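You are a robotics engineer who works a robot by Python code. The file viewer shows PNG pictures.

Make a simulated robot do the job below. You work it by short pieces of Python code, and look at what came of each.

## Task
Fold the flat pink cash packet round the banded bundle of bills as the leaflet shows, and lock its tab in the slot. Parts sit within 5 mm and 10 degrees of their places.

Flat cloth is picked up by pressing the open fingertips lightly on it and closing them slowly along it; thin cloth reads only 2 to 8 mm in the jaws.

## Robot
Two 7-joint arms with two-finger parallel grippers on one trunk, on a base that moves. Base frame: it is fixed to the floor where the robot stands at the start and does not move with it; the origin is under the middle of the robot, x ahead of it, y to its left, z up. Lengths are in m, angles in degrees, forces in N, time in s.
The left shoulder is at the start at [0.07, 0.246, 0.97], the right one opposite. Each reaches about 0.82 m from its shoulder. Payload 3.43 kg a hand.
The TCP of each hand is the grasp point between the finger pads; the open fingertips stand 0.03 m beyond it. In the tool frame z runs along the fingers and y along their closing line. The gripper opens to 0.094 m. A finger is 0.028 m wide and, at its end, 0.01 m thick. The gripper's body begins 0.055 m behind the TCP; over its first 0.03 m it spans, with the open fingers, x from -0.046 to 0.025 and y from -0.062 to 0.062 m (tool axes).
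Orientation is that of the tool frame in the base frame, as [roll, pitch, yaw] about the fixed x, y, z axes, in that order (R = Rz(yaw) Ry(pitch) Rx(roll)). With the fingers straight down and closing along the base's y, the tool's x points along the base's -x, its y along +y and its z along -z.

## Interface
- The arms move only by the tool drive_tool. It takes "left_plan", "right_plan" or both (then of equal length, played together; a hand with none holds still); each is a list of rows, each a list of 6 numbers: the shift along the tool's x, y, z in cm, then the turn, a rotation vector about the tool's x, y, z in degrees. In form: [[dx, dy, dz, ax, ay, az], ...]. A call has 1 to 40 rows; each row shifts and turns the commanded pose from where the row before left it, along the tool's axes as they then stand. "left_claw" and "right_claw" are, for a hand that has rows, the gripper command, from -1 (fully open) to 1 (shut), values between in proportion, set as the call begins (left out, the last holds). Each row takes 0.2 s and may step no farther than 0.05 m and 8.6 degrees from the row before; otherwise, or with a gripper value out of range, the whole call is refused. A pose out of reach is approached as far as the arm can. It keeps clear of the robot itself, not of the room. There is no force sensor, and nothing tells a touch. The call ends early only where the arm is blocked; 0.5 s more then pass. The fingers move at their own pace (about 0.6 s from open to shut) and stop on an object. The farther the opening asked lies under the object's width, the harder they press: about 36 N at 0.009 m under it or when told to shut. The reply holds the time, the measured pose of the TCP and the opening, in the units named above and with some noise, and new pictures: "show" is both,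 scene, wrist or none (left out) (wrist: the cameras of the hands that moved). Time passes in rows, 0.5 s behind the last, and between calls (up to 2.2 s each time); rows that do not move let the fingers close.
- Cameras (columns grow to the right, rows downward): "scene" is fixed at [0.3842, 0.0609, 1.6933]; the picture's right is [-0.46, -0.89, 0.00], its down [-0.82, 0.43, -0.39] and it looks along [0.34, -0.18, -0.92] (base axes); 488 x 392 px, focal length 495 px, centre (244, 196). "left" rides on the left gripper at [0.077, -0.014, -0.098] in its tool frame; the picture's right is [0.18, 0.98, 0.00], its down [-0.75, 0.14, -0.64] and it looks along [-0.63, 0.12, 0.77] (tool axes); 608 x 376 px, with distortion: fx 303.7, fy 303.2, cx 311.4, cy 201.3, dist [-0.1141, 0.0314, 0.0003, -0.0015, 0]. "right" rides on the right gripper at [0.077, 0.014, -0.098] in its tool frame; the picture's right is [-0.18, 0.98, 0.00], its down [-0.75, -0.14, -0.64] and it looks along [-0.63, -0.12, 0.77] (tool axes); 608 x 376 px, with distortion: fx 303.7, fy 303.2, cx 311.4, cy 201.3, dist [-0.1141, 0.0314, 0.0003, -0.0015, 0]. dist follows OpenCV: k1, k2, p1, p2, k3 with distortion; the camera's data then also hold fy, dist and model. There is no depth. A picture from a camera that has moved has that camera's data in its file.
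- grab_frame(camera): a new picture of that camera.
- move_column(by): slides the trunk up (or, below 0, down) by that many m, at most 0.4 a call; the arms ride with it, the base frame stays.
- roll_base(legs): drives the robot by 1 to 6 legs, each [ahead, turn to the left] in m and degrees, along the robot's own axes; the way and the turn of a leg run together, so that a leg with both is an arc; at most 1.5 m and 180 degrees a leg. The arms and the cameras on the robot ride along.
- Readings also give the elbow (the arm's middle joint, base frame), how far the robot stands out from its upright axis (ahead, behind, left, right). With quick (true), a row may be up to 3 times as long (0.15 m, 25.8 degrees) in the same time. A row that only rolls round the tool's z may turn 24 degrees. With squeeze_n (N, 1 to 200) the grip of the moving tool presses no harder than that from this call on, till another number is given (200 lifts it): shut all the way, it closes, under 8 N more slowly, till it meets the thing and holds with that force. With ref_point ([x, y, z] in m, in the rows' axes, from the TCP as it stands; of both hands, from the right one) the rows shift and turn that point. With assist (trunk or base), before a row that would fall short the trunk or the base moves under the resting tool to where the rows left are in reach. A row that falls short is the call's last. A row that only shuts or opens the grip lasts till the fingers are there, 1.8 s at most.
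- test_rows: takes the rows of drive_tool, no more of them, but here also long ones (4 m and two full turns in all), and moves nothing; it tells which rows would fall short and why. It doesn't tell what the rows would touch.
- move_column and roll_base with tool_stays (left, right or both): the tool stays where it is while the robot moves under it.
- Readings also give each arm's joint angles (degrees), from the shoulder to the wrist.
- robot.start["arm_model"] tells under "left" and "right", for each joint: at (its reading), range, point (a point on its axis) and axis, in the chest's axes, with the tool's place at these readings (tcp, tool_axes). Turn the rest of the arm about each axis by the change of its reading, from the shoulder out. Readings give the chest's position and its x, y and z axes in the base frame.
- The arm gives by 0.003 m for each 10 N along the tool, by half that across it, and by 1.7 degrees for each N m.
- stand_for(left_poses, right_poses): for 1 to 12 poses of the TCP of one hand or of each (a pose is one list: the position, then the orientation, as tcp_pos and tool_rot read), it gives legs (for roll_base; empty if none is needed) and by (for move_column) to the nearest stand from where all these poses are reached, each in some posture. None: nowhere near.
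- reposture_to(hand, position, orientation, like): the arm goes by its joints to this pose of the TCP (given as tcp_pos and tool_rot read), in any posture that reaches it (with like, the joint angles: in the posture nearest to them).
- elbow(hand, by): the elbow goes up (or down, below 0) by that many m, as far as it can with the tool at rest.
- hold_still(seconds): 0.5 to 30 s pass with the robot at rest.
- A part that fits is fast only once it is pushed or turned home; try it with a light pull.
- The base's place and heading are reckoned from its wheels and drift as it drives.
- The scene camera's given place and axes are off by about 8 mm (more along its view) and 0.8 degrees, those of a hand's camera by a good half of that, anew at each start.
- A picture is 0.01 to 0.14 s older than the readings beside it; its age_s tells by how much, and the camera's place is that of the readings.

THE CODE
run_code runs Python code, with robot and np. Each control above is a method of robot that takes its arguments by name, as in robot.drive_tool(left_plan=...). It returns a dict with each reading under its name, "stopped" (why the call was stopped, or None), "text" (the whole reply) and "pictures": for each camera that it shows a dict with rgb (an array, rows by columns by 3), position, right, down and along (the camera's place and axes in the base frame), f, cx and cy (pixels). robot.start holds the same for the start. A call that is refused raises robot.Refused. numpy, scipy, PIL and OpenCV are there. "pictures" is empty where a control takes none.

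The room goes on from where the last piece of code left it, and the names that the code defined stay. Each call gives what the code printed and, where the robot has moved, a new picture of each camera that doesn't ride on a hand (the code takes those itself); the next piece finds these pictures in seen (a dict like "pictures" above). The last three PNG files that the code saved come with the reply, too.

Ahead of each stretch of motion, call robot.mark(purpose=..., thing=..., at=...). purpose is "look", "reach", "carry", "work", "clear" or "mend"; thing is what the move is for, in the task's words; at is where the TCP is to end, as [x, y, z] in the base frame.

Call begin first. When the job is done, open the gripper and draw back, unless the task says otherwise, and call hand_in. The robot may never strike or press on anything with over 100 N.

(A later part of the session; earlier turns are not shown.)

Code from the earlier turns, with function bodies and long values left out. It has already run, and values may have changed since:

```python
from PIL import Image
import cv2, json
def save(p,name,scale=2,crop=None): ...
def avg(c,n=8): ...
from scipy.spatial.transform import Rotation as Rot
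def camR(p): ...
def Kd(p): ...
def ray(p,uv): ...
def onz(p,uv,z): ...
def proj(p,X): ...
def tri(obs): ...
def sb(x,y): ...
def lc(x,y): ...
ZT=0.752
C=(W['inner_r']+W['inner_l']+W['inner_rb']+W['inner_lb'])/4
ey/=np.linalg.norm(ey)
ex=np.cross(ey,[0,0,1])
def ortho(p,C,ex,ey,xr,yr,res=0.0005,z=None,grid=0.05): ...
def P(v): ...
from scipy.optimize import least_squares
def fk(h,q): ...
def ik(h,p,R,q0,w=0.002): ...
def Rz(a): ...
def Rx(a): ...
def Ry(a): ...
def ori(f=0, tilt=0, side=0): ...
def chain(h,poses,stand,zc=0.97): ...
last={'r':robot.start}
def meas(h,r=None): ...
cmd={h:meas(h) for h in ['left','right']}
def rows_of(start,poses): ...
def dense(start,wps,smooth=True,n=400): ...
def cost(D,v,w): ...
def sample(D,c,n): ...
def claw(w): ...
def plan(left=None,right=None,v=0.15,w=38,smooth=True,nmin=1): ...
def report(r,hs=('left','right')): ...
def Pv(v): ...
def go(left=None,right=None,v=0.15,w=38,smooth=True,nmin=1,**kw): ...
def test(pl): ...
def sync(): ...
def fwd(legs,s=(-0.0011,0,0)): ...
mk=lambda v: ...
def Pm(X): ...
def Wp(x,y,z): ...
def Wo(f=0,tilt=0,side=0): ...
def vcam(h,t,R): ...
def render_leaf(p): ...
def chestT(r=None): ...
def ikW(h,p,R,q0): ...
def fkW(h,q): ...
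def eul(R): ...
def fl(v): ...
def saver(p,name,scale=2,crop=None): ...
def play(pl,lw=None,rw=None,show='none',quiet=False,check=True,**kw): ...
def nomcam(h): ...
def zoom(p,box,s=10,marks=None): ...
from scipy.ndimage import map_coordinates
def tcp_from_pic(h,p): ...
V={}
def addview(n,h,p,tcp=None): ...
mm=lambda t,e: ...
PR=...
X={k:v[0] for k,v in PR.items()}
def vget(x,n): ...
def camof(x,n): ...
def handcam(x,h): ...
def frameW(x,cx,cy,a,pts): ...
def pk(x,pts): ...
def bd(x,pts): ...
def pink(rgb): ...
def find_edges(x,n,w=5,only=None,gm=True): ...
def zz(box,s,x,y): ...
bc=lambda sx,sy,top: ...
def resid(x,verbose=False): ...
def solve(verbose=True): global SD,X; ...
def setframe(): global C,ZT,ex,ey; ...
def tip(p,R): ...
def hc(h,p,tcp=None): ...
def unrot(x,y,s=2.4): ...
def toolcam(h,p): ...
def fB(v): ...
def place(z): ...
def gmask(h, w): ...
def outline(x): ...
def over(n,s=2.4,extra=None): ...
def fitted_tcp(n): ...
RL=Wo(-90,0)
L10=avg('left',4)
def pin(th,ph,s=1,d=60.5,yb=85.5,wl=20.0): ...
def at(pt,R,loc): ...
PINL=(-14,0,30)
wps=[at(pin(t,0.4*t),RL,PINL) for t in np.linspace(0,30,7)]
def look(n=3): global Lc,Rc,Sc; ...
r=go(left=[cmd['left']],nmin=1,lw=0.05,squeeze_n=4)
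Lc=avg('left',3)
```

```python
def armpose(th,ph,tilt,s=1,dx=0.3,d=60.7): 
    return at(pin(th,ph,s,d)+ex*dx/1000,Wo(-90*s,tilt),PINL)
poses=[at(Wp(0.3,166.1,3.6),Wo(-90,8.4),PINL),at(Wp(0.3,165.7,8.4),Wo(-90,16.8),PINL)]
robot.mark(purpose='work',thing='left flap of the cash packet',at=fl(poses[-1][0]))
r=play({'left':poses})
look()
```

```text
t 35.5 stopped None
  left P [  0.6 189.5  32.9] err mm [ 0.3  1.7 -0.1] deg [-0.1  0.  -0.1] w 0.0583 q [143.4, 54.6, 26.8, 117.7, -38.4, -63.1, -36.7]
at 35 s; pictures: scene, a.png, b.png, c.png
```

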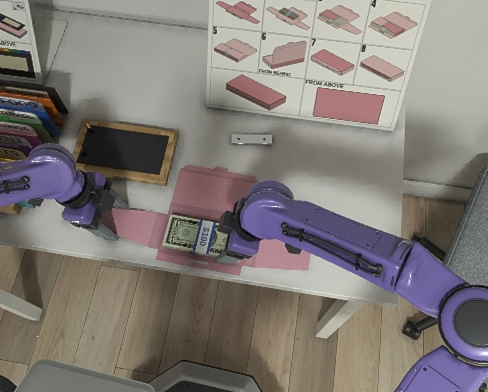

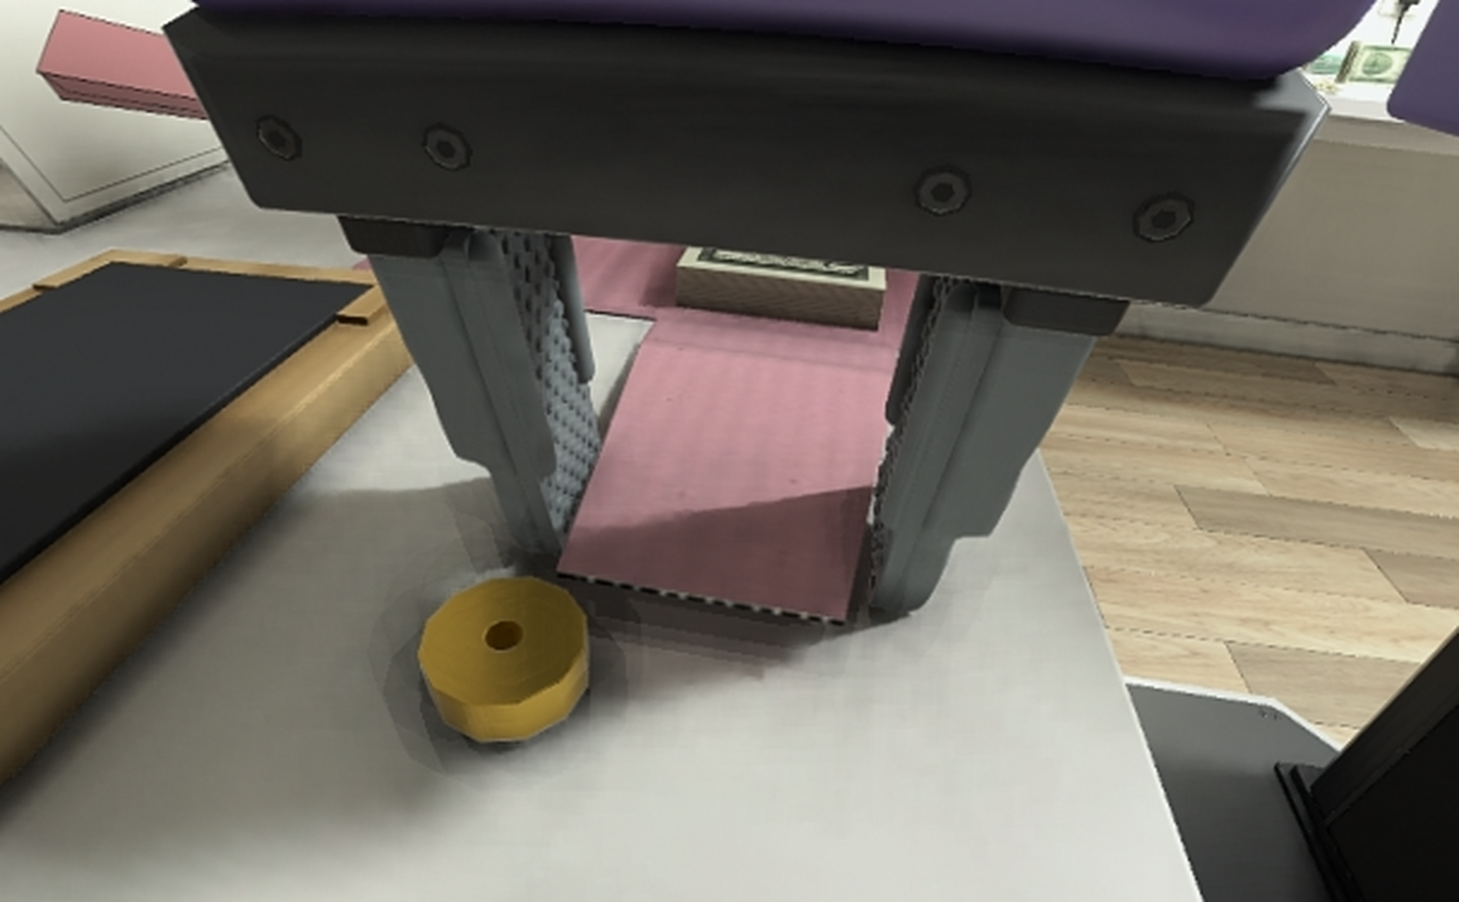

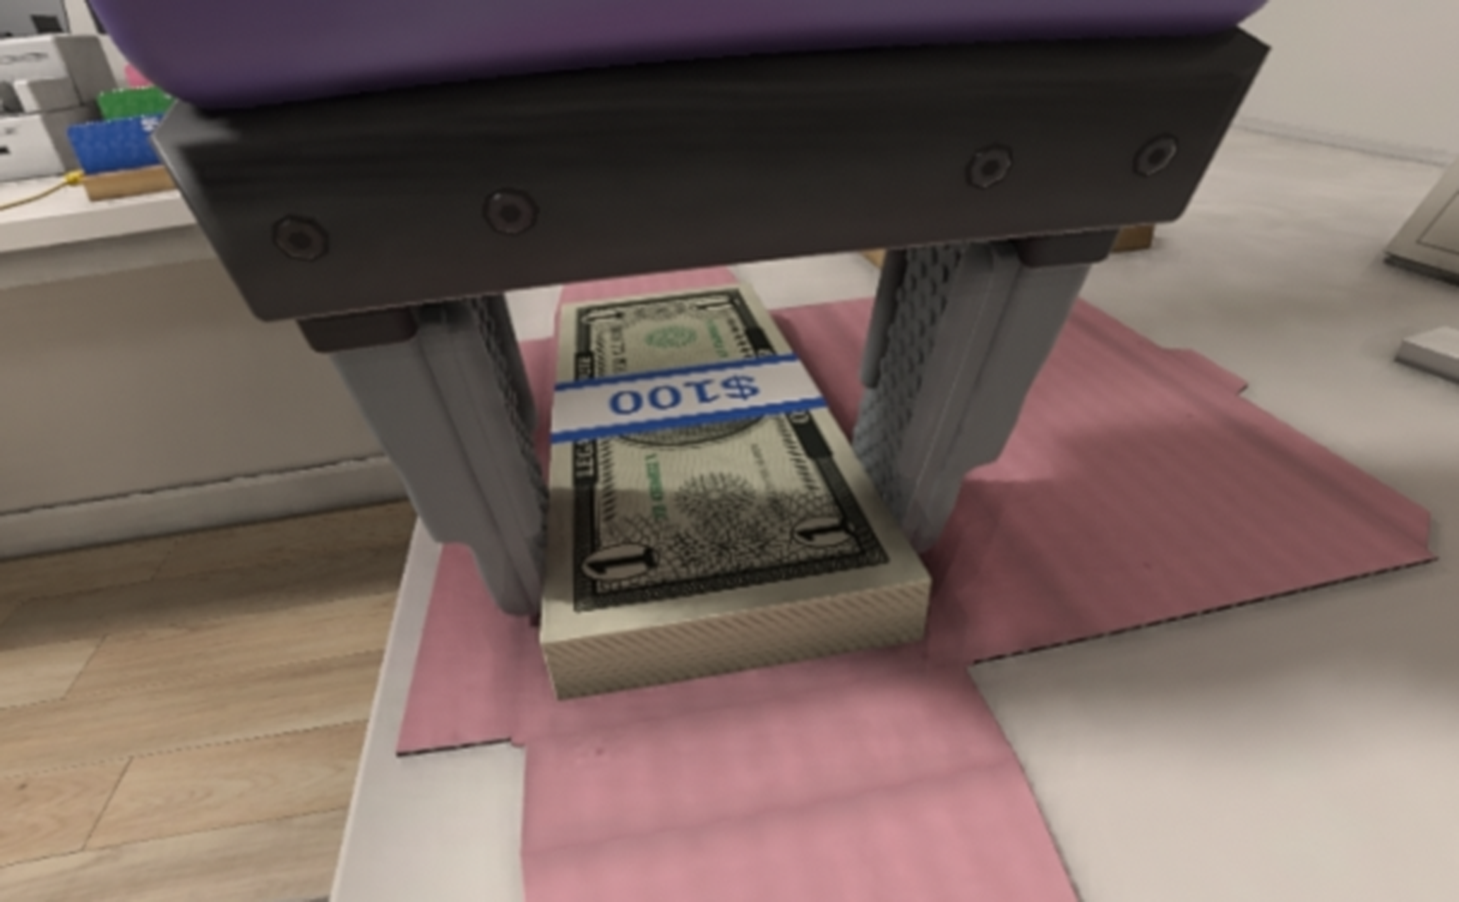

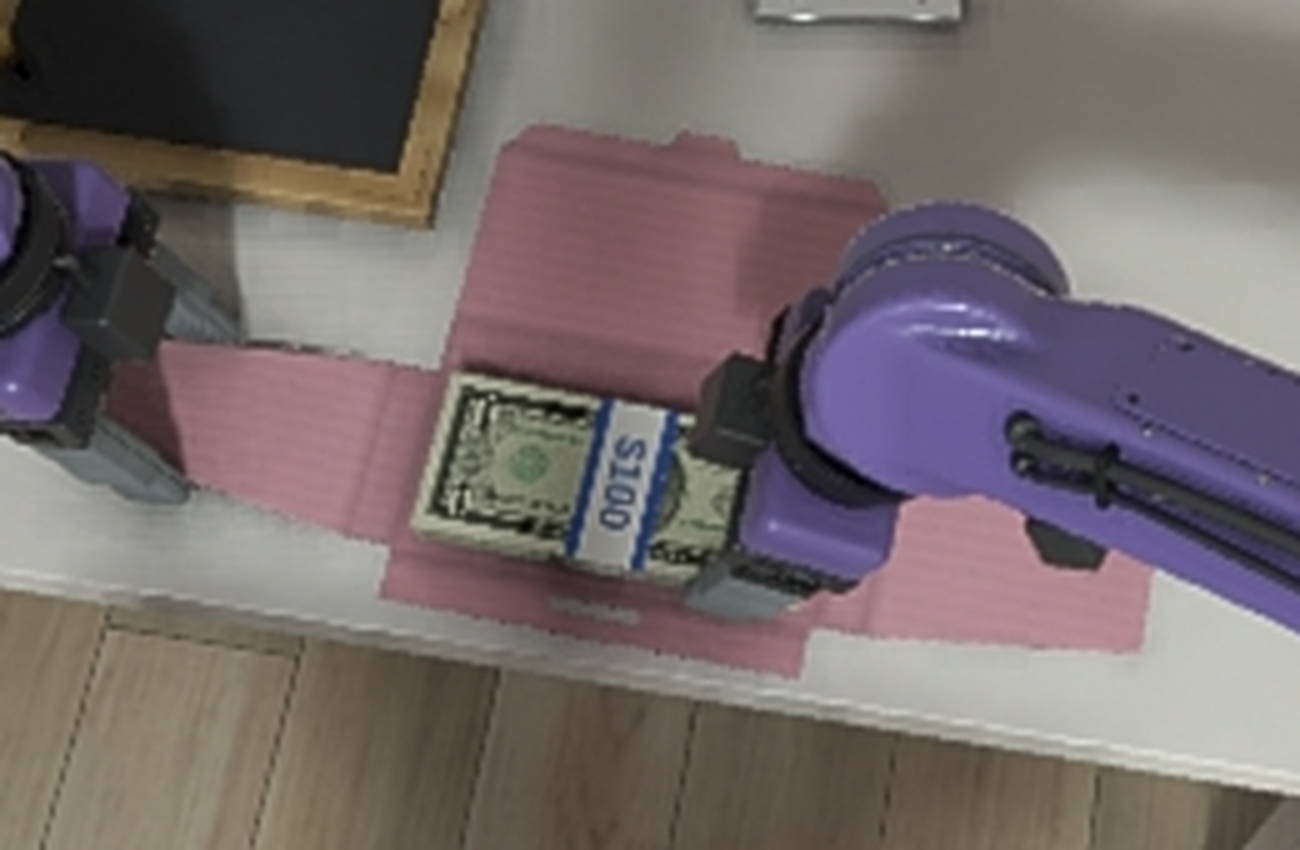

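```python
import matplotlib; matplotlib.use('Agg'); import matplotlib.pyplot as plt
def prof(n,pts):
    p=camof(X,n);g=V[n]['p']['rgb'].astype(float).mean(2);sh=pts.shape[:-1]
    uv=proj(p,pk(X,np.c_[pts.reshape(-1,2),np.full(pts.size//2,0.7)]));return map_coordinates(g,[uv[:,1],uv[:,0]],order=1).reshape(sh)
fig,ax=plt.subplots(3,1,figsize=(14,11))
ys=np.arange(75,120,0.25);xs=np.arange(-25,25,1.)
for n in('L7','L1','S0'): ax[0].plot(ys,prof(n,np.stack(np.meshgrid(xs,ys),-1)).mean(1),label=n)
for n in('R7','R8','S0','R1'): ax[1].plot(ys,prof(n,np.stack(np.meshgrid(xs,-ys),-1)).mean(1),label=n)
xs=np.arange(-62,168,0.25)
for n,yy in(('S0',np.arange(-9,9,1.)),('S0',np.arange(-70,-30,1.)),('L1',np.arange(-9,9,1.)),('R7',np.arange(-72,-62,1.))): ax[2].plot(xs,prof(n,np.stack(np.meshgrid(xs,yy),-1)).mean(0),label=n)
for a in ax: a.legend();a.grid(True,which='both');a.minorticks_on()
plt.tight_layout();plt.savefig('a.png',dpi=100)
```

```text
Traceback (most recent call last):
  File "code30", line 2, in <module>
    import matplotlib; matplotlib.use('Agg'); import matplotlib.pyplot as plt
    ^^^^^^^^^^^^^^^^^
ModuleNotFoundError: No module named 'matplotlib'
at 35 s; pictures: none, as the robot has not moved
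```

```python
from scipy.signal import find_peaks
from scipy.ndimage import gaussian_filter1d as gf
def prof(n,pts):
    p=camof(X,n);g=V[n]['p']['rgb'].astype(float).mean(2);sh=pts.shape[:-1]
    uv=proj(p,pk(X,np.c_[pts.reshape(-1,2),np.full(pts.size//2,0.7)]));return map_coordinates(g,[uv[:,1],uv[:,0]],order=1).reshape(sh)
def mins(s,v,sg=-1):
    d=sg*(gf(v,2)-gf(v,24));k,pp=find_peaks(d,prominence=2.0);return [(float(s[i]),round(float(a),1)) for i,a in zip(k,pp['prominences'])]
ys=np.arange(75,120,0.25);xs=np.arange(-25,25,1.)
for n in('L7','L1','S0'): print('L',n,mins(ys,prof(n,np.stack(np.meshgrid(xs,ys),-1)).mean(1)))
for n in('R7','R8','S0','R1'): print('R',n,mins(ys,prof(n,np.stack(np.meshgrid(xs,-ys),-1)).mean(1)))
xs=np.arange(-62,168,0.25)
for n,yy in(('S0',np.arange(-9,9,1.)),('S0',np.arange(-70,-30,1.)),('L1',np.arange(-9,9,1.)),('R7',np.arange(-82,-72,1.)),('R8',np.arange(-84,-79,1.))): print(n,mins(xs,prof(n,np.stack(np.meshgrid(xs,yy),-1)).mean(0)))
Image.fromarray(ortho(camof(X,'L1'),C,ex,ey,(-0.07,-0.02),(-0.04,0.04),0.0001,z=ZT+0.0005,grid=0.01)).save('a.png')
Image.fromarray(ortho(camof(X,'R7'),C,ex,ey,(0.12,0.18),(-0.09,0.04),0.00012,z=ZT+0.0005,grid=0.01)).save('b.png')
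```

```text
L L7 [(85.75, 5.4), (104.0, 13.5)]
L L1 [(85.0, 11.6), (103.5, 10.4)]
L S0 [(85.25, 7.3), (104.25, 5.8)]
R R7 [(85.75, 17.2), (114.75, 14.1)]
R R8 [(78.0, 14.4), (85.75, 6.0), (105.5, 15.3)]
R S0 [(85.5, 13.0), (105.75, 14.2)]
R R1 [(86.0, 13.9), (106.25, 15.0)]
S0 [(-52.75, 23.9), (-42.5, 12.9), (-10.5, 2.4), (-3.0, 3.3), (5.0, 2.8), (12.25, 2.6), (20.0, 4.0), (40.25, 13.3), (50.25, 2.5), (61.75, 25.2), (94.25, 2.3), (101.75, 6.6), (125.0, 2.8), (142.5, 10.4), (156.75, 13.1)]
S0 [(-58.0, 10.6), (-40.25, 12.3), (-26.0, 2.4), (-18.25, 3.3), (-10.5, 2.9), (4.75, 3.6), (12.25, 2.6), (20.0, 2.4), (27.25, 2.1), (40.25, 14.5), (50.25, 3.4), (61.5, 14.0), (79.25, 2.6), (86.75, 3.1), (94.5, 2.4), (102.0, 2.2), (109.75, 6.1), (117.25, 2.3), (125.0, 3.0), (143.0, 10.5), (154.5, 21.2)]
L1 [(-58.25, 24.8), (-51.75, 4.4), (-39.75, 18.5), (-25.75, 2.9), (-15.5, 6.3), (6.5, 35.9), (26.75, 7.5), (34.75, 12.0), (44.25, 11.9), (52.5, 27.8), (63.75, 4.8), (79.25, 3.0), (86.5, 3.5), (94.25, 2.5), (102.25, 7.9), (109.5, 3.0), (117.5, 2.7), (125.0, 3.5), (142.75, 10.4), (156.5, 18.6)]
R7 [(-58.0, 20.9), (-40.25, 14.5), (-26.0, 6.6), (-10.25, 17.6), (5.75, 2.1), (12.5, 2.7), (26.75, 2.8), (39.25, 9.6), (62.0, 12.4), (79.25, 6.7), (86.5, 2.7), (94.25, 2.4), (102.0, 3.3), (109.75, 2.6), (117.25, 2.4), (124.5, 3.3), (143.75, 13.0)]
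R8 [(-58.0, 29.4), (-40.0, 11.4), (-32.75, 2.0), (-26.5, 3.9), (-18.5, 3.7), (-10.5, 8.0), (-3.5, 2.1), (5.0, 3.4), (27.25, 2.2), (31.75, 14.0), (61.5, 9.3), (71.5, 2.1), (78.75, 3.3), (86.25, 2.6), (93.5, 2.7), (101.25, 3.4), (109.0, 3.1), (117.25, 2.6), (124.0, 5.2), (142.75, 13.1), (157.5, 29.0)]
at 35 s; pictures: a.png, b.png
```

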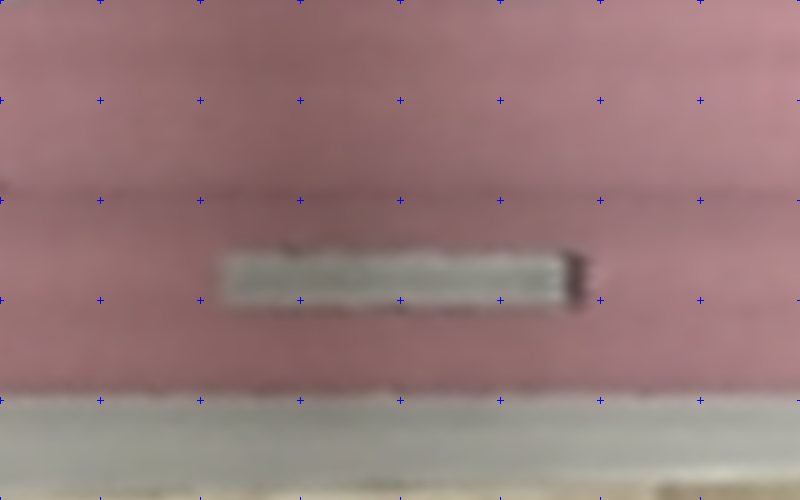

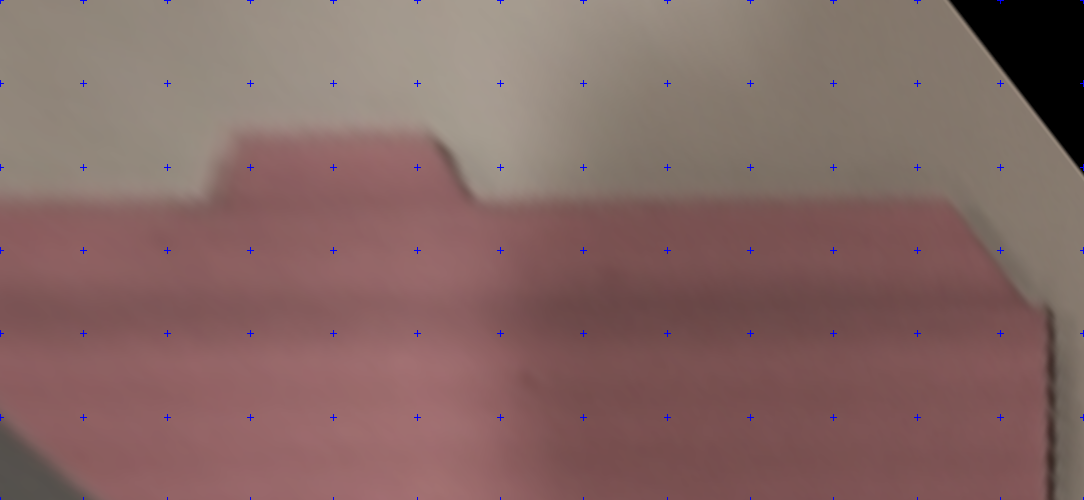

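```python
G=dict(yb=85.5,wL=18.5,wR=20.3,fl=107.2,xs=37.6,xt=23.75,xb=40.0,wF=19.45,wB=21.7,lid=81.3,tuck=13.0,tab=8.3)
A=dict(L1=0.,L2=0.,R1=0.,R2=0.,F=0.,B=0.,Lid=0.,T=0.,Tab=0.,dx=0.,dy=0.,da=0.)
def chainpts(b,ls,angs):
    o=[np.array([b,0.5])];a=0
    for l,t in zip(ls,angs):
        a+=np.radians(t);o.append(o[-1]+l*np.array([np.cos(a),np.sin(a)]))
    return o
def model(a):
    M={}
    for k,s,w in (('L',1,G['wL']),('R',-1,G['wR'])):
        o=chainpts(G['yb'],[w,G['fl']],[a[k+'1'],a[k+'2']])
        for i,hw in enumerate([G['xs'],G['xs'],G['xt']]):
            M[k+'%df'%i]=(-hw,s*o[i][0],o[i][1]);M[k+'%db'%i]=(hw,s*o[i][0],o[i][1])
    o=chainpts(G['xb'],[5,5.5,G['wF']-10.5],[a['F'],0,0])
    for i,hw in enumerate([84.4,18,18,84.4]): M['F%dl'%i]=(-o[i][0],hw,o[i][1]);M['F%dr'%i]=(-o[i][0],-hw,o[i][1])
    o=chainpts(G['xb'],[G['wB'],G['lid'],G['tuck'],G['tab']],[a['B'],a['Lid'],a['T'],a['Tab']])
    for nm,i,hw in [('B0',0,85.4),('B1',1,85.4),('B2',2,85.4),('B3',3,74),('T0',3,16),('T1',4,12)]: M[nm+'l']=(o[i][0],hw,o[i][1]);M[nm+'r']=(o[i][0],-hw,o[i][1])
    Rr=Rz(a['da']);return {k:Wp(*(Rr@np.array(v)+[a['dx'],a['dy'],0])) for k,v in M.items()}
POLY=[[k+'0f',k+'1f',k+'1b',k+'0b'] for k in 'LR']+[[k+'1f',k+'2f',k+'2b',k+'1b'] for k in 'LR']+[['F0l','F3l','F3r','F0r'],['F1l','F2l','F2r','F1r'],['B0l','B1l','B1r','B0r'],['B1l','B2l','B2r','B1r'],['B2l','B3l','B3r','B2r'],['T0l','T1l','T1r','T0r']]
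def cam_now(h,p): 
    if h=='scene':
        q=camof(X,'S0');q['rgb']=p['rgb'];return q
    return hc(h,p)
def overlay(q,a=None,s=2.4,rot=True,box=None,extra=()):
    H,Wd=q['rgb'].shape[:2];box=box or (0,0,Wd,H)
    im=np.array(Image.fromarray(q['rgb']).crop(box).resize((int((box[2]-box[0])*s),int((box[3]-box[1])*s)),Image.BICUBIC))
    M=model(a or A);segs=[(M[pl[i]],M[pl[(i+1)%4]]) for pl in POLY for i in range(4)]+list(extra)
    for u,v in segs:
        Q=u+(v-u)*np.linspace(0,1,max(3,int(np.linalg.norm(v-u)/0.003)))[:,None];d=Q-q['position'];Q=Q[d@q['along']/np.linalg.norm(d,axis=1)>0.6]
        if len(Q):
            for w in proj(q,Q): cv2.circle(im,tuple(((w+.5-box[:2])*s).astype(int)),1,(0,0,255),-1)
    return np.ascontiguousarray(im[::-1,::-1]) if rot else im
def fitA(keys,obs,pri=None):
    # obs: (camera, point name, uv) or (camera,(name1,name2),uv) for a point on an edge
    def f(v):
        a=dict(A);a.update(zip(keys,v));M=model(a);r=[]
        for q,n,uv in obs:
            if isinstance(n,str): r+=list(proj(q,M[n])[0]-uv)
            else:
                o,d=ray(q,uv);e=M[n[1]]-M[n[0]];nn=np.cross(d,e);nn/=np.linalg.norm(nn)
                r.append((M[n[0]]-o)@nn/np.linalg.norm((M[n[0]]+M[n[1]])/2-o)*q['f'])
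        return np.r_[r,[(x-A[k])/(pri or {}).get(k,200) for k,x in zip(keys,v)]]
    s=least_squares(f,[A[k] for k in keys]);A.update(zip(keys,map(float,s.x)))
    sd=np.sqrt(np.diag(np.linalg.inv(s.jac.T@s.jac)))
    print({k:(round(A[k],1),round(float(e),1)) for k,e in zip(keys,sd)},np.round(s.fun[:-len(keys)],1))
ql=cam_now('left',Lc)
A['L1']=3;A['L2']=3
fitA(['L1','L2','dx','dy'],[(ql,'L2b',unrot(558,572)),(ql,'L2f',unrot(846,621)),(ql,'L1b',unrot(640,345)),(ql,'L0b',unrot(656,319))],dict(dx=1,dy=1))
Image.fromarray(overlay(ql)).save('a.png')
```

```text
{'L1': (0.4, 2.6), 'L2': (6.5, 3.0), 'dx': (0.6, 0.3), 'dy': (-0.2, 0.7)} [ 0.2 -0.3 -0.2  0.2 -0.4 -0.   0.  -0.2]
at 35 s; pictures: a.png
```

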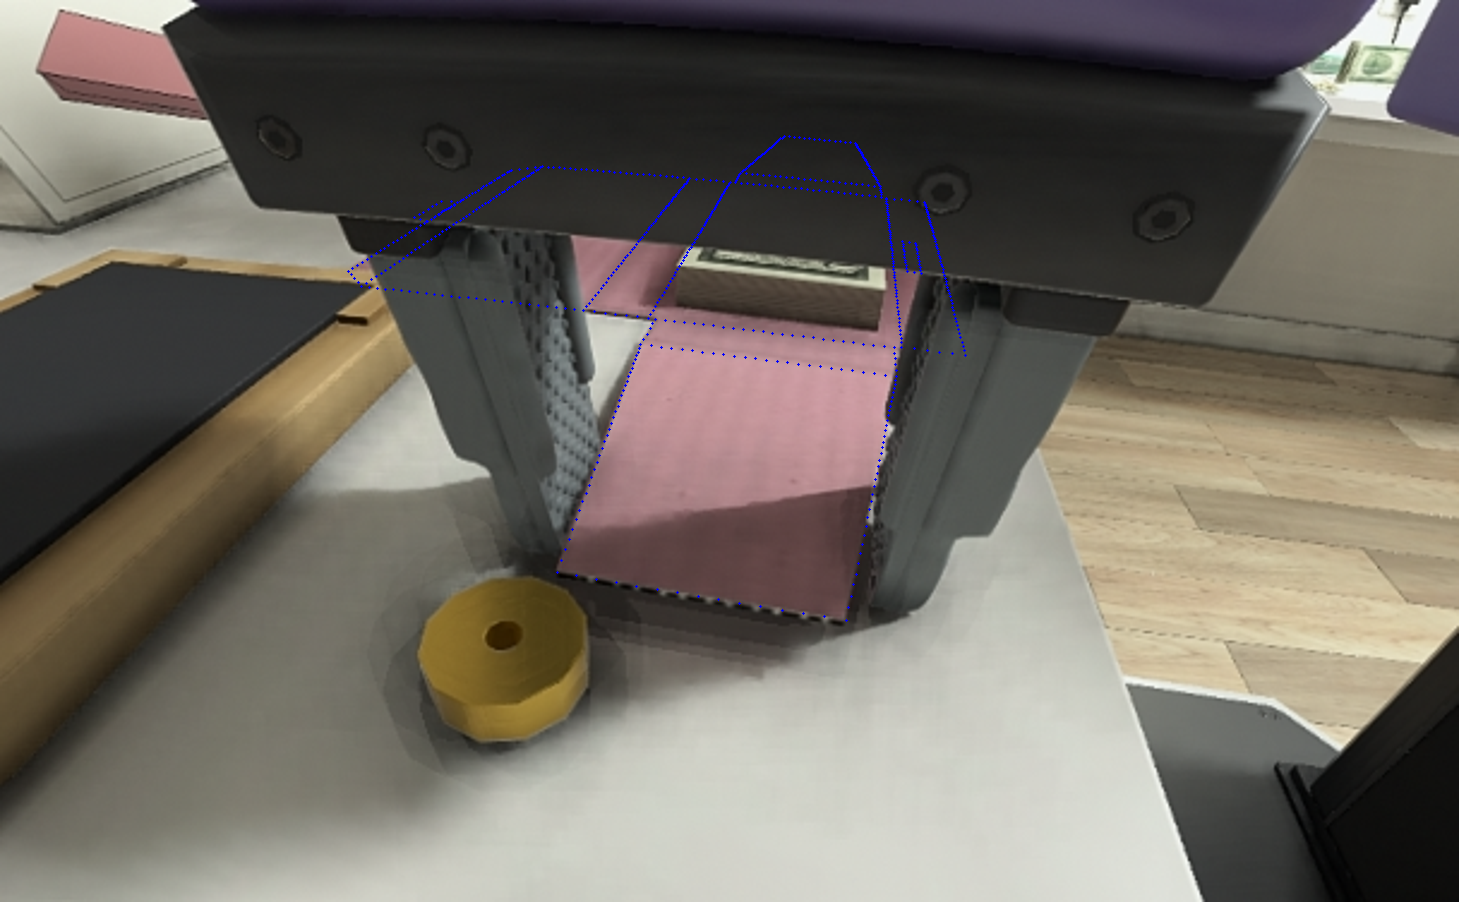

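```python
def pin(th,ph,s=1,d=63.0):
    wl=G['wL'] if s>0 else G['wR'];a,b=np.radians(th),np.radians(th+ph)
    return Wp(0,s*(G['yb']+wl*np.cos(a)+d*np.cos(b)),0.3+wl*np.sin(a)+d*np.sin(b))
def armpose(th,ph,tilt,s=1,dx=0.3,d=63.0,loc=PINL): 
    return at(pin(th,ph,s,d)+ex*dx/1000,Wo(-90*s,tilt),loc)
wps=[armpose(np.interp(u,[0,1],[1,8]),np.interp(u,[0,1],[7,55]),np.interp(u,[0,1],[16.8,2]),d=np.interp(u,[0,.3],[62.2,63])) for u in np.linspace(0,1,8)[1:]]
robot.mark(purpose='work',thing='left flap of the cash packet',at=fl(wps[-1][0]))
r=go(left=wps,v=0.06)
look()
```

```text
t 37.7 stopped None
  left P [ -0.6 148.   87.3] err mm [-0.9  0.5 -1.2] deg [0.1 0.1 0.2] w 0.0512 q [148.6, 36.2, 32.2, 116.1, -31.0, -72.2, -22.1]
at 38 s; pictures: scene, a.png, b.png, c.png
```

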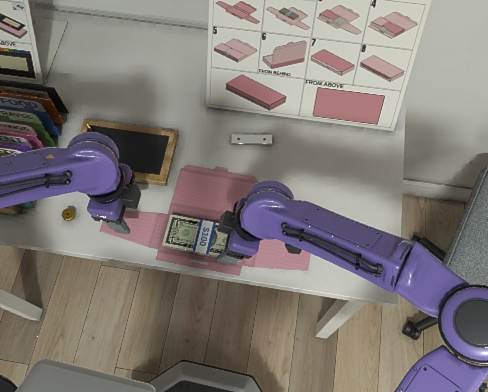

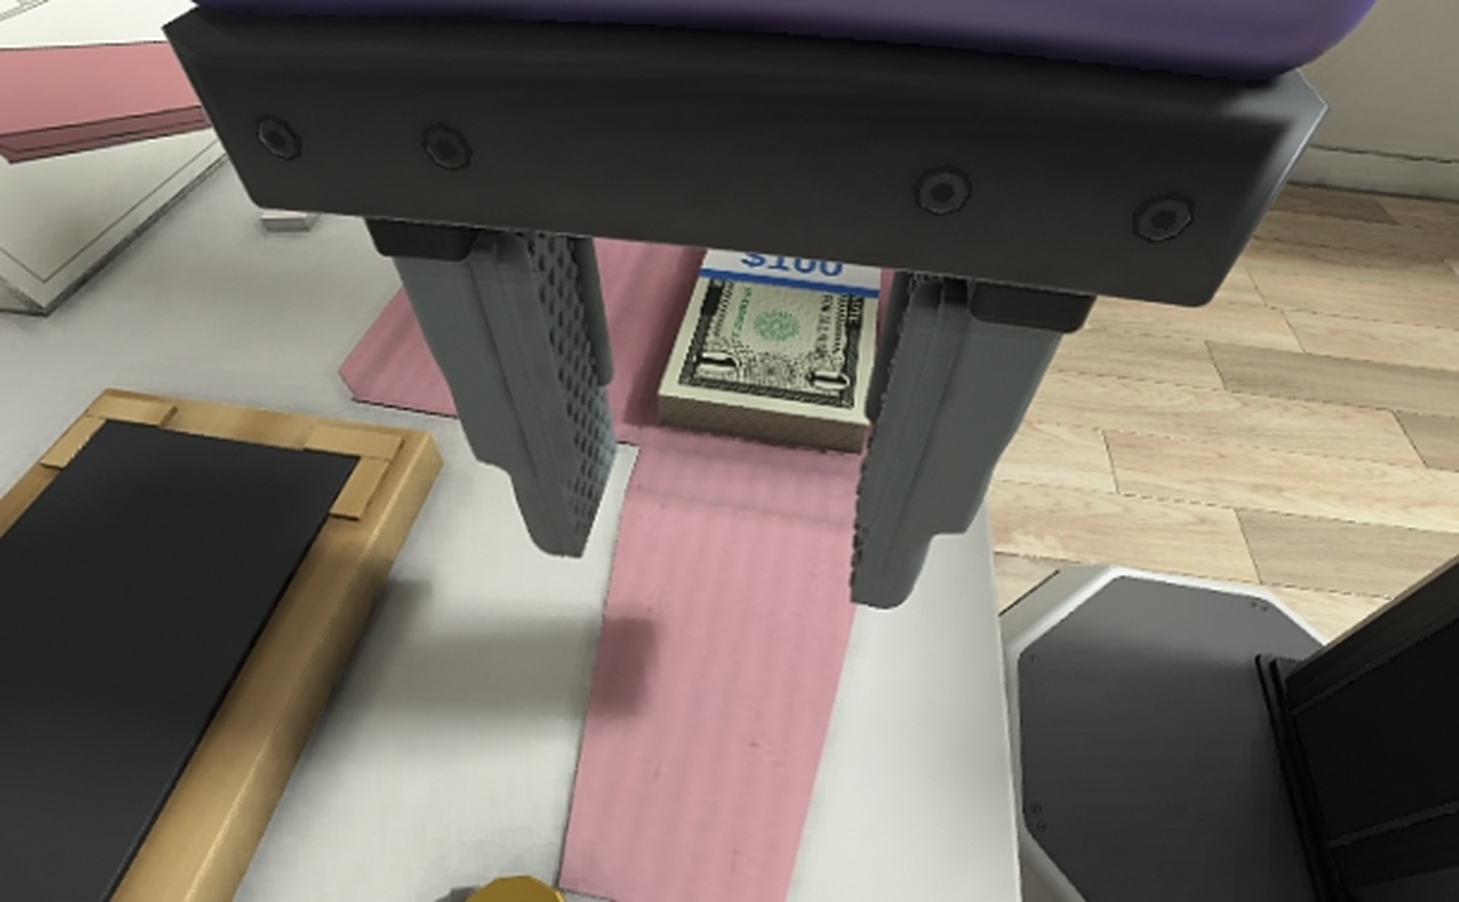

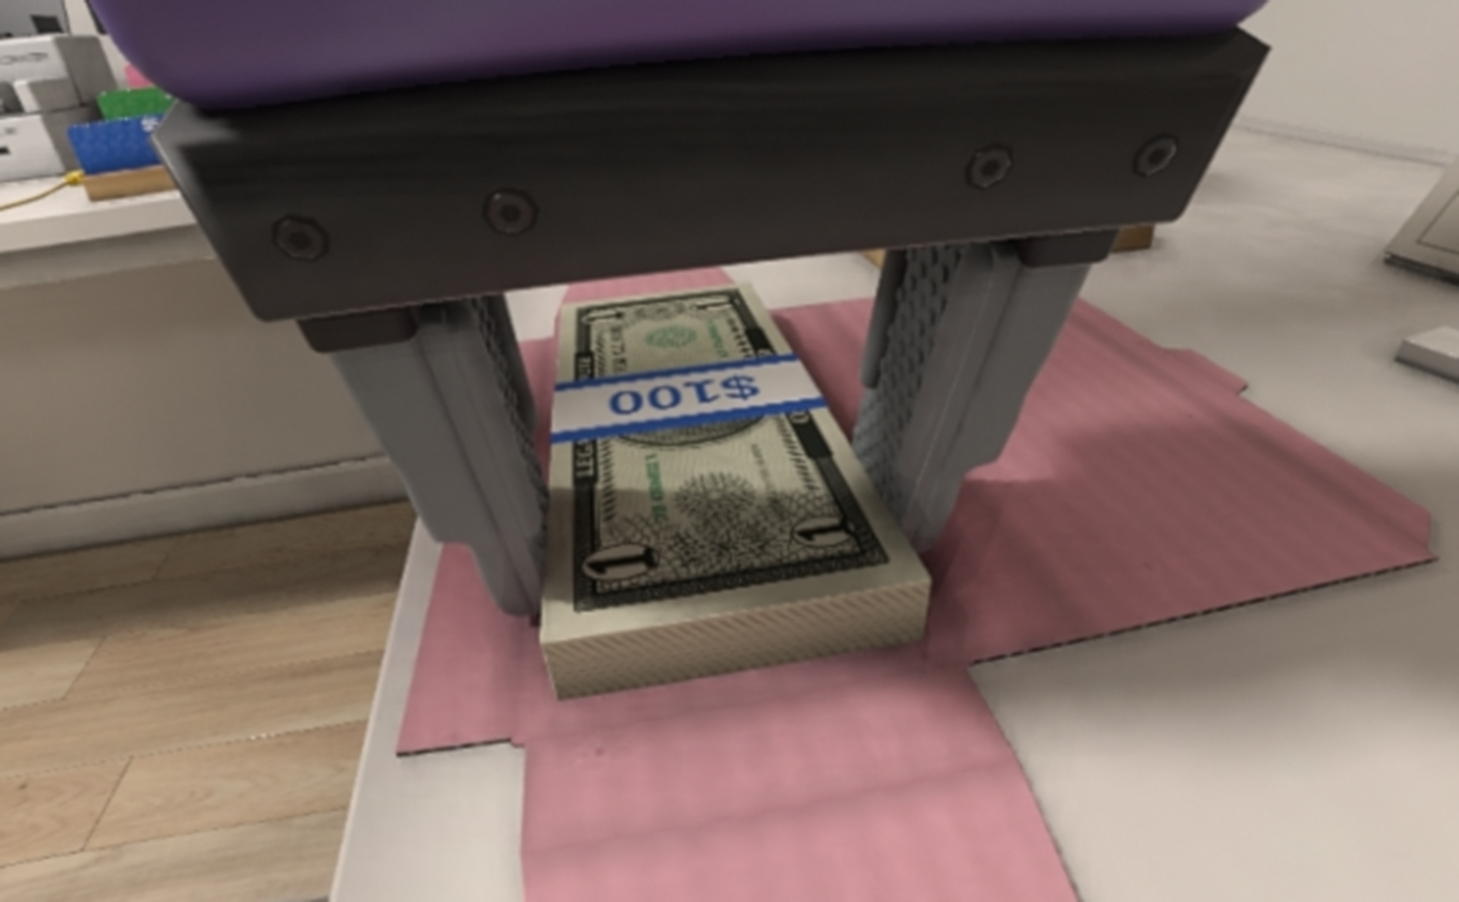

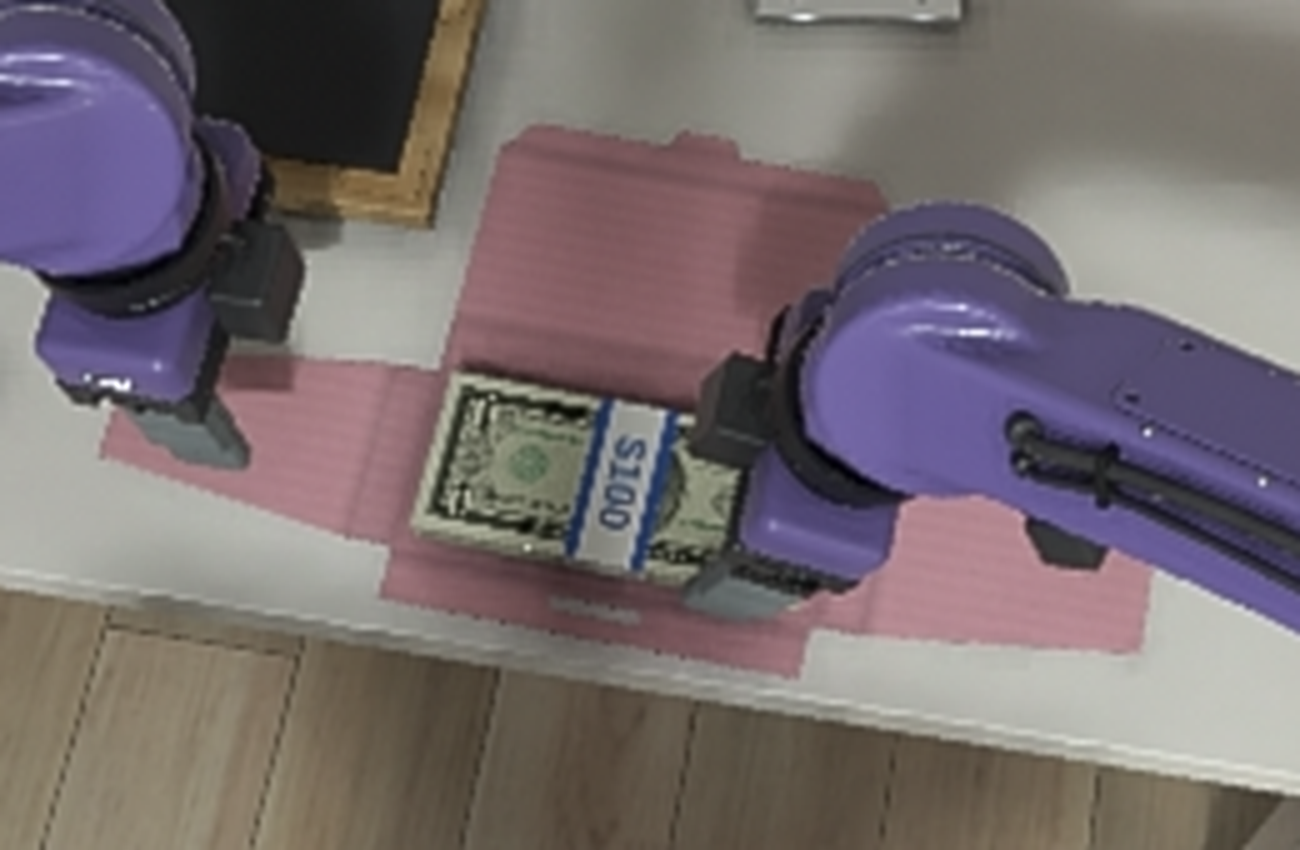

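```python
for n,us in (('L7',[(1022,600),(1033,740),(1046,895)]),('L8',[(1075,490),(1105,680),(1137,895)]),('R8',[(415,520),(372,715),(330,895)]),('R7',[(440,545),(410,720),(381,895)])):
    print(n,[Pm(onz(camof(X,n),unrot(*u),ZT))[:2] for u in us])
print('robot',Pm(np.r_[last['r']['chest position']]),last['r']['robot x, y, heading'])
def RxW(a): return Rot.from_rotvec(ex*np.radians(a)).as_matrix()
def forkR(al,s): return RxW(s*al)@Wo(-90*s,0,90*s)
def forkpose(th,ph,s,d,xtip,off=0,a=None):
    a=a or A;wl=G['wL'] if s>0 else G['wR'];o=chainpts(G['yb'],[wl,d],[th,ph])[-1]
    Rr=Rz(a['da']);R=Rot.from_rotvec([0,0,np.radians(a['da'])]).as_matrix()@forkR(th+ph,s)
    return tip(Wp(*(Rr@np.array([xtip,s*o[0],o[1]])+[a['dx'],a['dy'],0])),R)
for back in (0,0.1,0.15,0.2):
    a=dict(A,dx=-52+back*1000,dy=0,da=0)
    wps=[forkpose(0,0,1,50,-50,a=a)]+[forkpose(t,t,1,50,-21,a=a) for t in (0,20,40,60,82)]
    rows=rows_of(cmd['left'],wps)
    print(back,robot.test_rows(left_plan=rows)['text'])
    q=np.array(last['r']['left_joint angles']);pp=cmd['left']
    for w in wps:
        for u in sample(dense(pp,[w]),cost(dense(pp,[w]),0.2,40),6): q,e=ikW('left',u[0],u[1],q)
        pp=w;print('   ',q.round(),round(e,2),Pm(fkW('left',q)[2][3]))
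```

```text
L7 [array([-72.6, 160.7]), array([-72.8, 195.8]), array([-73.5, 227.1])]
L8 [array([-72.2, 158.3]), array([-72.6, 200.5]), array([-73.3, 235.1])]
R8 [array([-67.6, -17.7]), array([-65.4, -75.1]), array([ -64.9, -106.6])]
R7 [array([-68.3,  -1.8]), array([-66.2, -60.3]), array([-65.2, -96.9])]
robot [-449.9  -31.6  219.6] [0.3225, 0.2587, -40.3]
0 left hand would fall short: row 1, 2, 3, 4, 5, 6 (row 1: joint 4 at its end (1 is at the shoulder); short by 0.111 m and 62.0 degrees; the last pose is in reach with the trunk moved by 0.05 m; with assist the robot looks for a place from which the rows are in reach)
    [ 112.  -23.   20.  144.  -67. -161.  172.] 4.92 [-122.7   83.3  292.2]
    [ 114.  -23.   15.  144.  -74. -159.  172.] 2.91 [-123.8   85.2  299. ]
    [ 118.  -23.   21.  144.  -64. -164.  136.] 3.97 [-133.    82.7  320.7]
    [ 124.  -23.   32.  144.  -58. -164.   90.] 3.81 [-147.5   78.7  345.6]
    [ 126.  -23.   39.  144.  -57. -164.   45.] 1.85 [-154.1   76.2  354.4]
    [ 122.  -23.   40.  142.  -61. -164.   -2.] 0.49 [-145.5   75.7  338.6]
0.1 left hand would fall short: row 1, 2, 3, 4 (row 1: joint 4 at its end (1 is at the shoulder); short by 0.055 m and 52.0 degrees; another posture of the arm reaches the last pose; with assist the robot looks for a place from which the rows are in reach)
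    [  96.   45.   29.  140. -164. -135.   89.] 0.0 [-150.6  400.5  217.1]
    [ 100.   42.   28.  136. -163. -129.   89.] 0.0 [-142.4  389.7  234.2]
    [ 113.   33.   25.  142. -146. -134.   59.] 0.0 [-128.2  352.9  291.4]
    [ 119.   20.   28.  142. -128. -139.   29.] 0.0 [-116.5  291.4  332.5]
    [ 122.    5.   32.  138. -112. -139.   -2.] 0.0 [-113.5  216.1  351.3]
    [ 121.   -9.   31.  132. -103. -137.  -39.] 0.0 [-117.5  146.1  342.1]
0.15 left hand would fall short: row 1 (row 1: joint 4 at its end (1 is at the shoulder); short by 0.037 m and 39.0 degrees; another posture of the arm reaches the last pose; with assist the robot looks for a place from which the rows are in reach)
    [ 102.   42.   29.  134. -164. -124.   87.] 0.0 [-141.1  387.5  239.8]
    [ 104.   38.   28.  129. -163. -119.   87.] 0.0 [-133.8  375.   253.1]
    [ 117.   28.   23.  134. -149. -121.   56.] 0.0 [-124.8  330.8  315.5]
    [ 125.   13.   24.  135. -133. -122.   26.] 0.0 [-122.8  258.8  361.1]
    [ 128.   -3.   26.  131. -120. -120.   -7.] 0.0 [-130.6  178.8  377.1]
    [ 127.  -18.   25.  125. -111. -116.  -44.] 0.0 [-142.1  106.8  361.6]
0.2 every row is in reach
    [ 105.   37.   29.  126. -164. -114.   86.] 0.0 [-131.4  370.7  256.8]
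    [ 107.   34.   28.  121. -163. -109.   86.] 0.0 [-124.3  356.4  266.5]
    [ 120.   23.   22.  125. -150. -110.   55.] 0.0 [-120.5  306.5  329.9]
    [ 127.    7.   20.  126. -137. -109.   24.] 0.0 [-126.2  229.3  373. ]
    [ 130.  -10.   20.  123. -125. -105.   -9.] 0.0 [-140.9  147.9  382.8]
    [ 128.  -23.   19.  117. -118. -101.  -48.] 0.0 [-152.6   84.5  360. ]
at 38 s; pictures: scene
```

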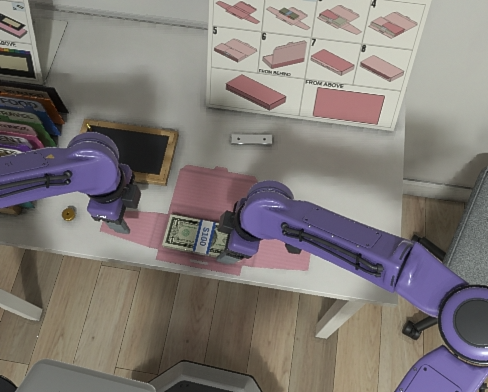

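```python
def RzW(a): return Rot.from_rotvec([0,0,np.radians(a)]).as_matrix()
def forkR(al,s,beta=45,flip=False):
    R=RxW(s*al)@RzW(-s*beta)@Wo(-90*s,0,90*s)
    return R@Rz(180) if flip else R
def forkpose(th,ph,s,d,xtip,beta=45,flip=False,a=None,back=0):
    a=a or A;wl=G['wL'] if s>0 else G['wR'];o=chainpts(G['yb'],[wl,d],[th,ph])[-1]
    Rr=Rz(a['da']);R=RzW(a['da'])@forkR(th+ph,s,beta,flip)
    p,R=tip(Wp(*(Rr@np.array([xtip,s*o[0],o[1]])+[a['dx'],a['dy'],0])),R);return p-R[:,2]*back/1000,R
a=dict(A,dx=-50,dy=0,da=1.46)
for h,s in (('left',1),('right',-1)):
  for beta in (45,55):
    for flip in (False,True):
        wps=[forkpose(0,0,s,45,-29,beta,flip,a,30)]+[forkpose(t*.27,t,s,45,-29,beta,flip,a) for t in (0,30,60,92)]
        wps=[(wps[0][0]+[0,0,0.08],wps[0][1])]+wps
        rows=rows_of(cmd[h],wps)
        print(h,beta,flip,np.round(np.linalg.norm(rows[0][3:])),robot.test_rows(**{h+'_plan':rows})['text'])
        q=np.array(last['r'][h+'_joint angles']);pp=cmd[h]
        for w in wps:
            for u in sample(dense(pp,[w]),cost(dense(pp,[w]),0.2,40),6): q,e=ikW(h,u[0],u[1],q)
            pp=w;print('   ',q.round(),round(e,2),Pm(fkW(h,q)[2][3]))
```

```text
left 45 False 97.0 left hand would fall short: row 1, 2, 3, 4, 5, 6 (row 1: joint 4 at its end (1 is at the shoulder); short by 0.091 m and 66.0 degrees; the last pose is in reach with the trunk moved by 0.05 m; with assist the robot looks for a place from which the rows are in reach)
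    [ 118.  147.   35.  144.  -28.  -46. -172.] 3.49 [-562.5  390.    87.9]
    [ 116.  147.   26.  143.  -42.  -37. -172.] 2.81 [-567.8  387.    91.6]
    [ 122.  147.   19.  142.  -49.  -32. -172.] 1.77 [-553.7  383.6   68.5]
    [ 137.  145.   23.  144.  -81.  -52. -146.] 6.68 [-504.   393.1   32.6]
    [167.  11.  30. 144. -86. -34. -50.] 8.18 [-284.4  253.   494. ]
    [170. -12.  53. 144. -65. -61. -46.] 0.21 [-310.   126.2  490.4]
left 45 True 148.0 left hand would fall short: row 1, 2, 4, 5, 6 (row 1: joint 4 at its end (1 is at the shoulder); short by 0.028 m and 31.0 degrees; the last pose is in reach with the trunk moved by 0.05 m; with assist the robot looks for a place from which the rows are in reach)
    [115. 147.  33. 144. -22. -44.  -2.] 3.32 [-568.6  389.7   96.7]
    [107. 137.  24. 141.  -3. -32. -37.] 0.0 [-553.9  424.2  134.4]
    [115. 134.  17. 141.  -5. -25. -39.] 0.0 [-529.8  432.9  111.6]
    [ 49. 105.  94. 144.  54. -10. -99.] 6.68 [-399.6  500.7  252.5]
    [170.   7.  29. 144.  80.  29. -65.] 8.17 [-297.   231.6  500. ]
    [170. -12.  53. 144.  82.  61. -78.] 0.21 [-310.   126.4  490.4]
left 55 False 101.0 left hand would fall short: row 1, 2, 3, 4, 5, 6 (row 1: joint 4 at its end (1 is at the shoulder); short by 0.085 m and 66.0 degrees; another posture of the arm reaches the last pose; with assist the robot looks for a place from which the rows are in reach)
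    [ 120.  147.   37.  144.  -29.  -53. -164.] 0.86 [-557.8  390.9   82.4]
    [ 123.  147.   26.  136.  -32.  -53. -172.] 1.02 [-552.1  386.6   69.9]
    [ 128.  147.   20.  136.  -39.  -48. -172.] 0.43 [-538.2  383.6   51.7]
    [ 139.  132.   28.  144.  -74.  -58. -133.] 4.76 [-467.1  440.4   64.7]
    [166.  30.  27. 144. -73. -39. -75.] 5.99 [-279.7  342.6  462.9]
    [169.  -8.  50. 140. -54. -59. -61.] 0.0 [-300.5  147.1  493.8]
left 55 True 142.0 left hand would fall short: row 1, 4, 5, 6 (row 1: joint 4 at its end (1 is at the shoulder); short by 0.008 m and 7.0 degrees; another posture of the arm reaches the last pose; with assist the robot looks for a place from which the rows are in reach)
    [120. 147.  37. 144. -29. -53.  16.] 0.85 [-557.7  390.9   82.4]
    [121. 147.  25. 135. -29. -52.   1.] 0.0 [-556.6  386.3   75.1]
    [126. 144.  19. 136. -33. -45.   1.] 0.0 [-535.5  396.8   63.3]
    [135. 128.  30. 144. -73. -54.  45.] 4.75 [-464.4  453.    83.2]
    [166.  30.  27. 144. -73. -39. 105.] 5.99 [-279.8  342.5  463. ]
    [169.  -8.  50. 140. -54. -59. 119.] 0.0 [-300.5  147.2  493.8]
right 45 False 93.0 right hand would fall short: row 1, 2, 3, 4, 5, 6 (row 1: joint 4 at its end (1 is at the shoulder); short by 0.106 m and 53.0 degrees; another posture of the arm reaches the last pose; with assist the robot looks for a place from which the rows are in reach)
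    [ 113.  107.   25.  144. -151.   27.  -84.] 3.55 [-451.  -558.7  167.1]
    [ 121.  103.    4.  141. -131.   30. -115.] 0.0 [-432.7 -561.3  162.3]
    [ 143.  111.  -14.  140. -129.   19. -112.] 0.0 [-436.4 -546.8  115.3]
    [ 159.  141.   -4.  144. -108.  -54. -121.] 5.83 [-444.7 -460.4   -1. ]
    [ 170.  147.  -33.  144. -164.  -70. -109.] 11.28 [-410.4 -423.1  -32.4]
    [ 170.  147.  -36.  144. -164.  -84. -132.] 16.92 [-411.2 -422.2  -32.8]
right 45 True 134.0 right hand would fall short: row 1, 2, 4, 5, 6 (row 1: joint 4 at its end (1 is at the shoulder); short by 0.042 m and 30.0 degrees; another posture of the arm reaches the last pose; with assist the robot looks for a place from which the rows are in reach)
    [128. 125.  14. 144. -10. -24. -25.] 3.56 [-503.2 -517.9   99.4]
    [126. 135.   5. 141. -28. -22. -22.] 0.0 [-538.3 -482.5   76. ]
    [137. 132.  -4. 140. -31. -14. -22.] 0.0 [-504.7 -490.6   57.3]
    [ 170.  109.  -18.  144.   39.   26. -110.] 5.84 [-384.6 -551.5  115.8]
    [ 170.  147.  -39.  144.  -35.   71. -142.] 11.24 [-412.4 -421.   -33.4]
    [ 170.  147.  -62.  144.  -89.   96. -171.] 13.25 [-422.  -414.5  -35.8]
right 55 False 96.0 right hand would fall short: row 1, 2, 3, 4, 5, 6 (row 1: joint 4 at its end (1 is at the shoulder); short by 0.099 m and 51.0 degrees; another posture of the arm reaches the last pose; with assist the robot looks for a place from which the rows are in reach)
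    [  95.  104.   49.  144. -164.   29.  -64.] 1.17 [-442.1 -564.5  196.2]
    [ 102.   93.   27.  136. -145.   37.  -96.] 0.0 [-390.4 -569.6  194. ]
    [  99.   81.   31.  135. -126.   41. -112.] 0.0 [-332.4 -565.1  203.9]
    [ 133.   80.   25.  144. -113.  -14.  -94.] 3.86 [-331.9 -564.6  241.9]
    [160.  18.  40. 144. -90. -36. -51.] 2.57 [-272.6 -355.6  476.3]
    [162. -13.  57. 128. -51. -66. -63.] 0.0 [-286.1 -191.6  478.1]
right 55 True 128.0 right hand would fall short: row 1, 4, 5, 6 (row 1: joint 4 at its end (1 is at the shoulder); short by 0.015 m and 11.0 degrees; another posture of the arm reaches the last pose; with assist the robot looks for a place from which the rows are in reach)
    [110. 109.  35. 144.  15. -27. -37.] 1.17 [-459.1 -557.4  170.8]
    [129. 113.   6. 136.   9. -28. -44.] 0.0 [-462.  -545.7  128.5]
    [145. 114.  -9. 135.   7. -22. -45.] 0.0 [-439.5 -542.   105.1]
    [148.  66.   9. 144. -23.   6.  -6.] 3.86 [-305.2 -545.3  306.1]
    [170.   6.  36. 144.  79.  20. -60.] 2.57 [-313.6 -293.7  501. ]
    [167. -16.  56. 128.  99.  61. -99.] 0.0 [-306.4 -177.9  480.2]
at 38 s; pictures: scene
```

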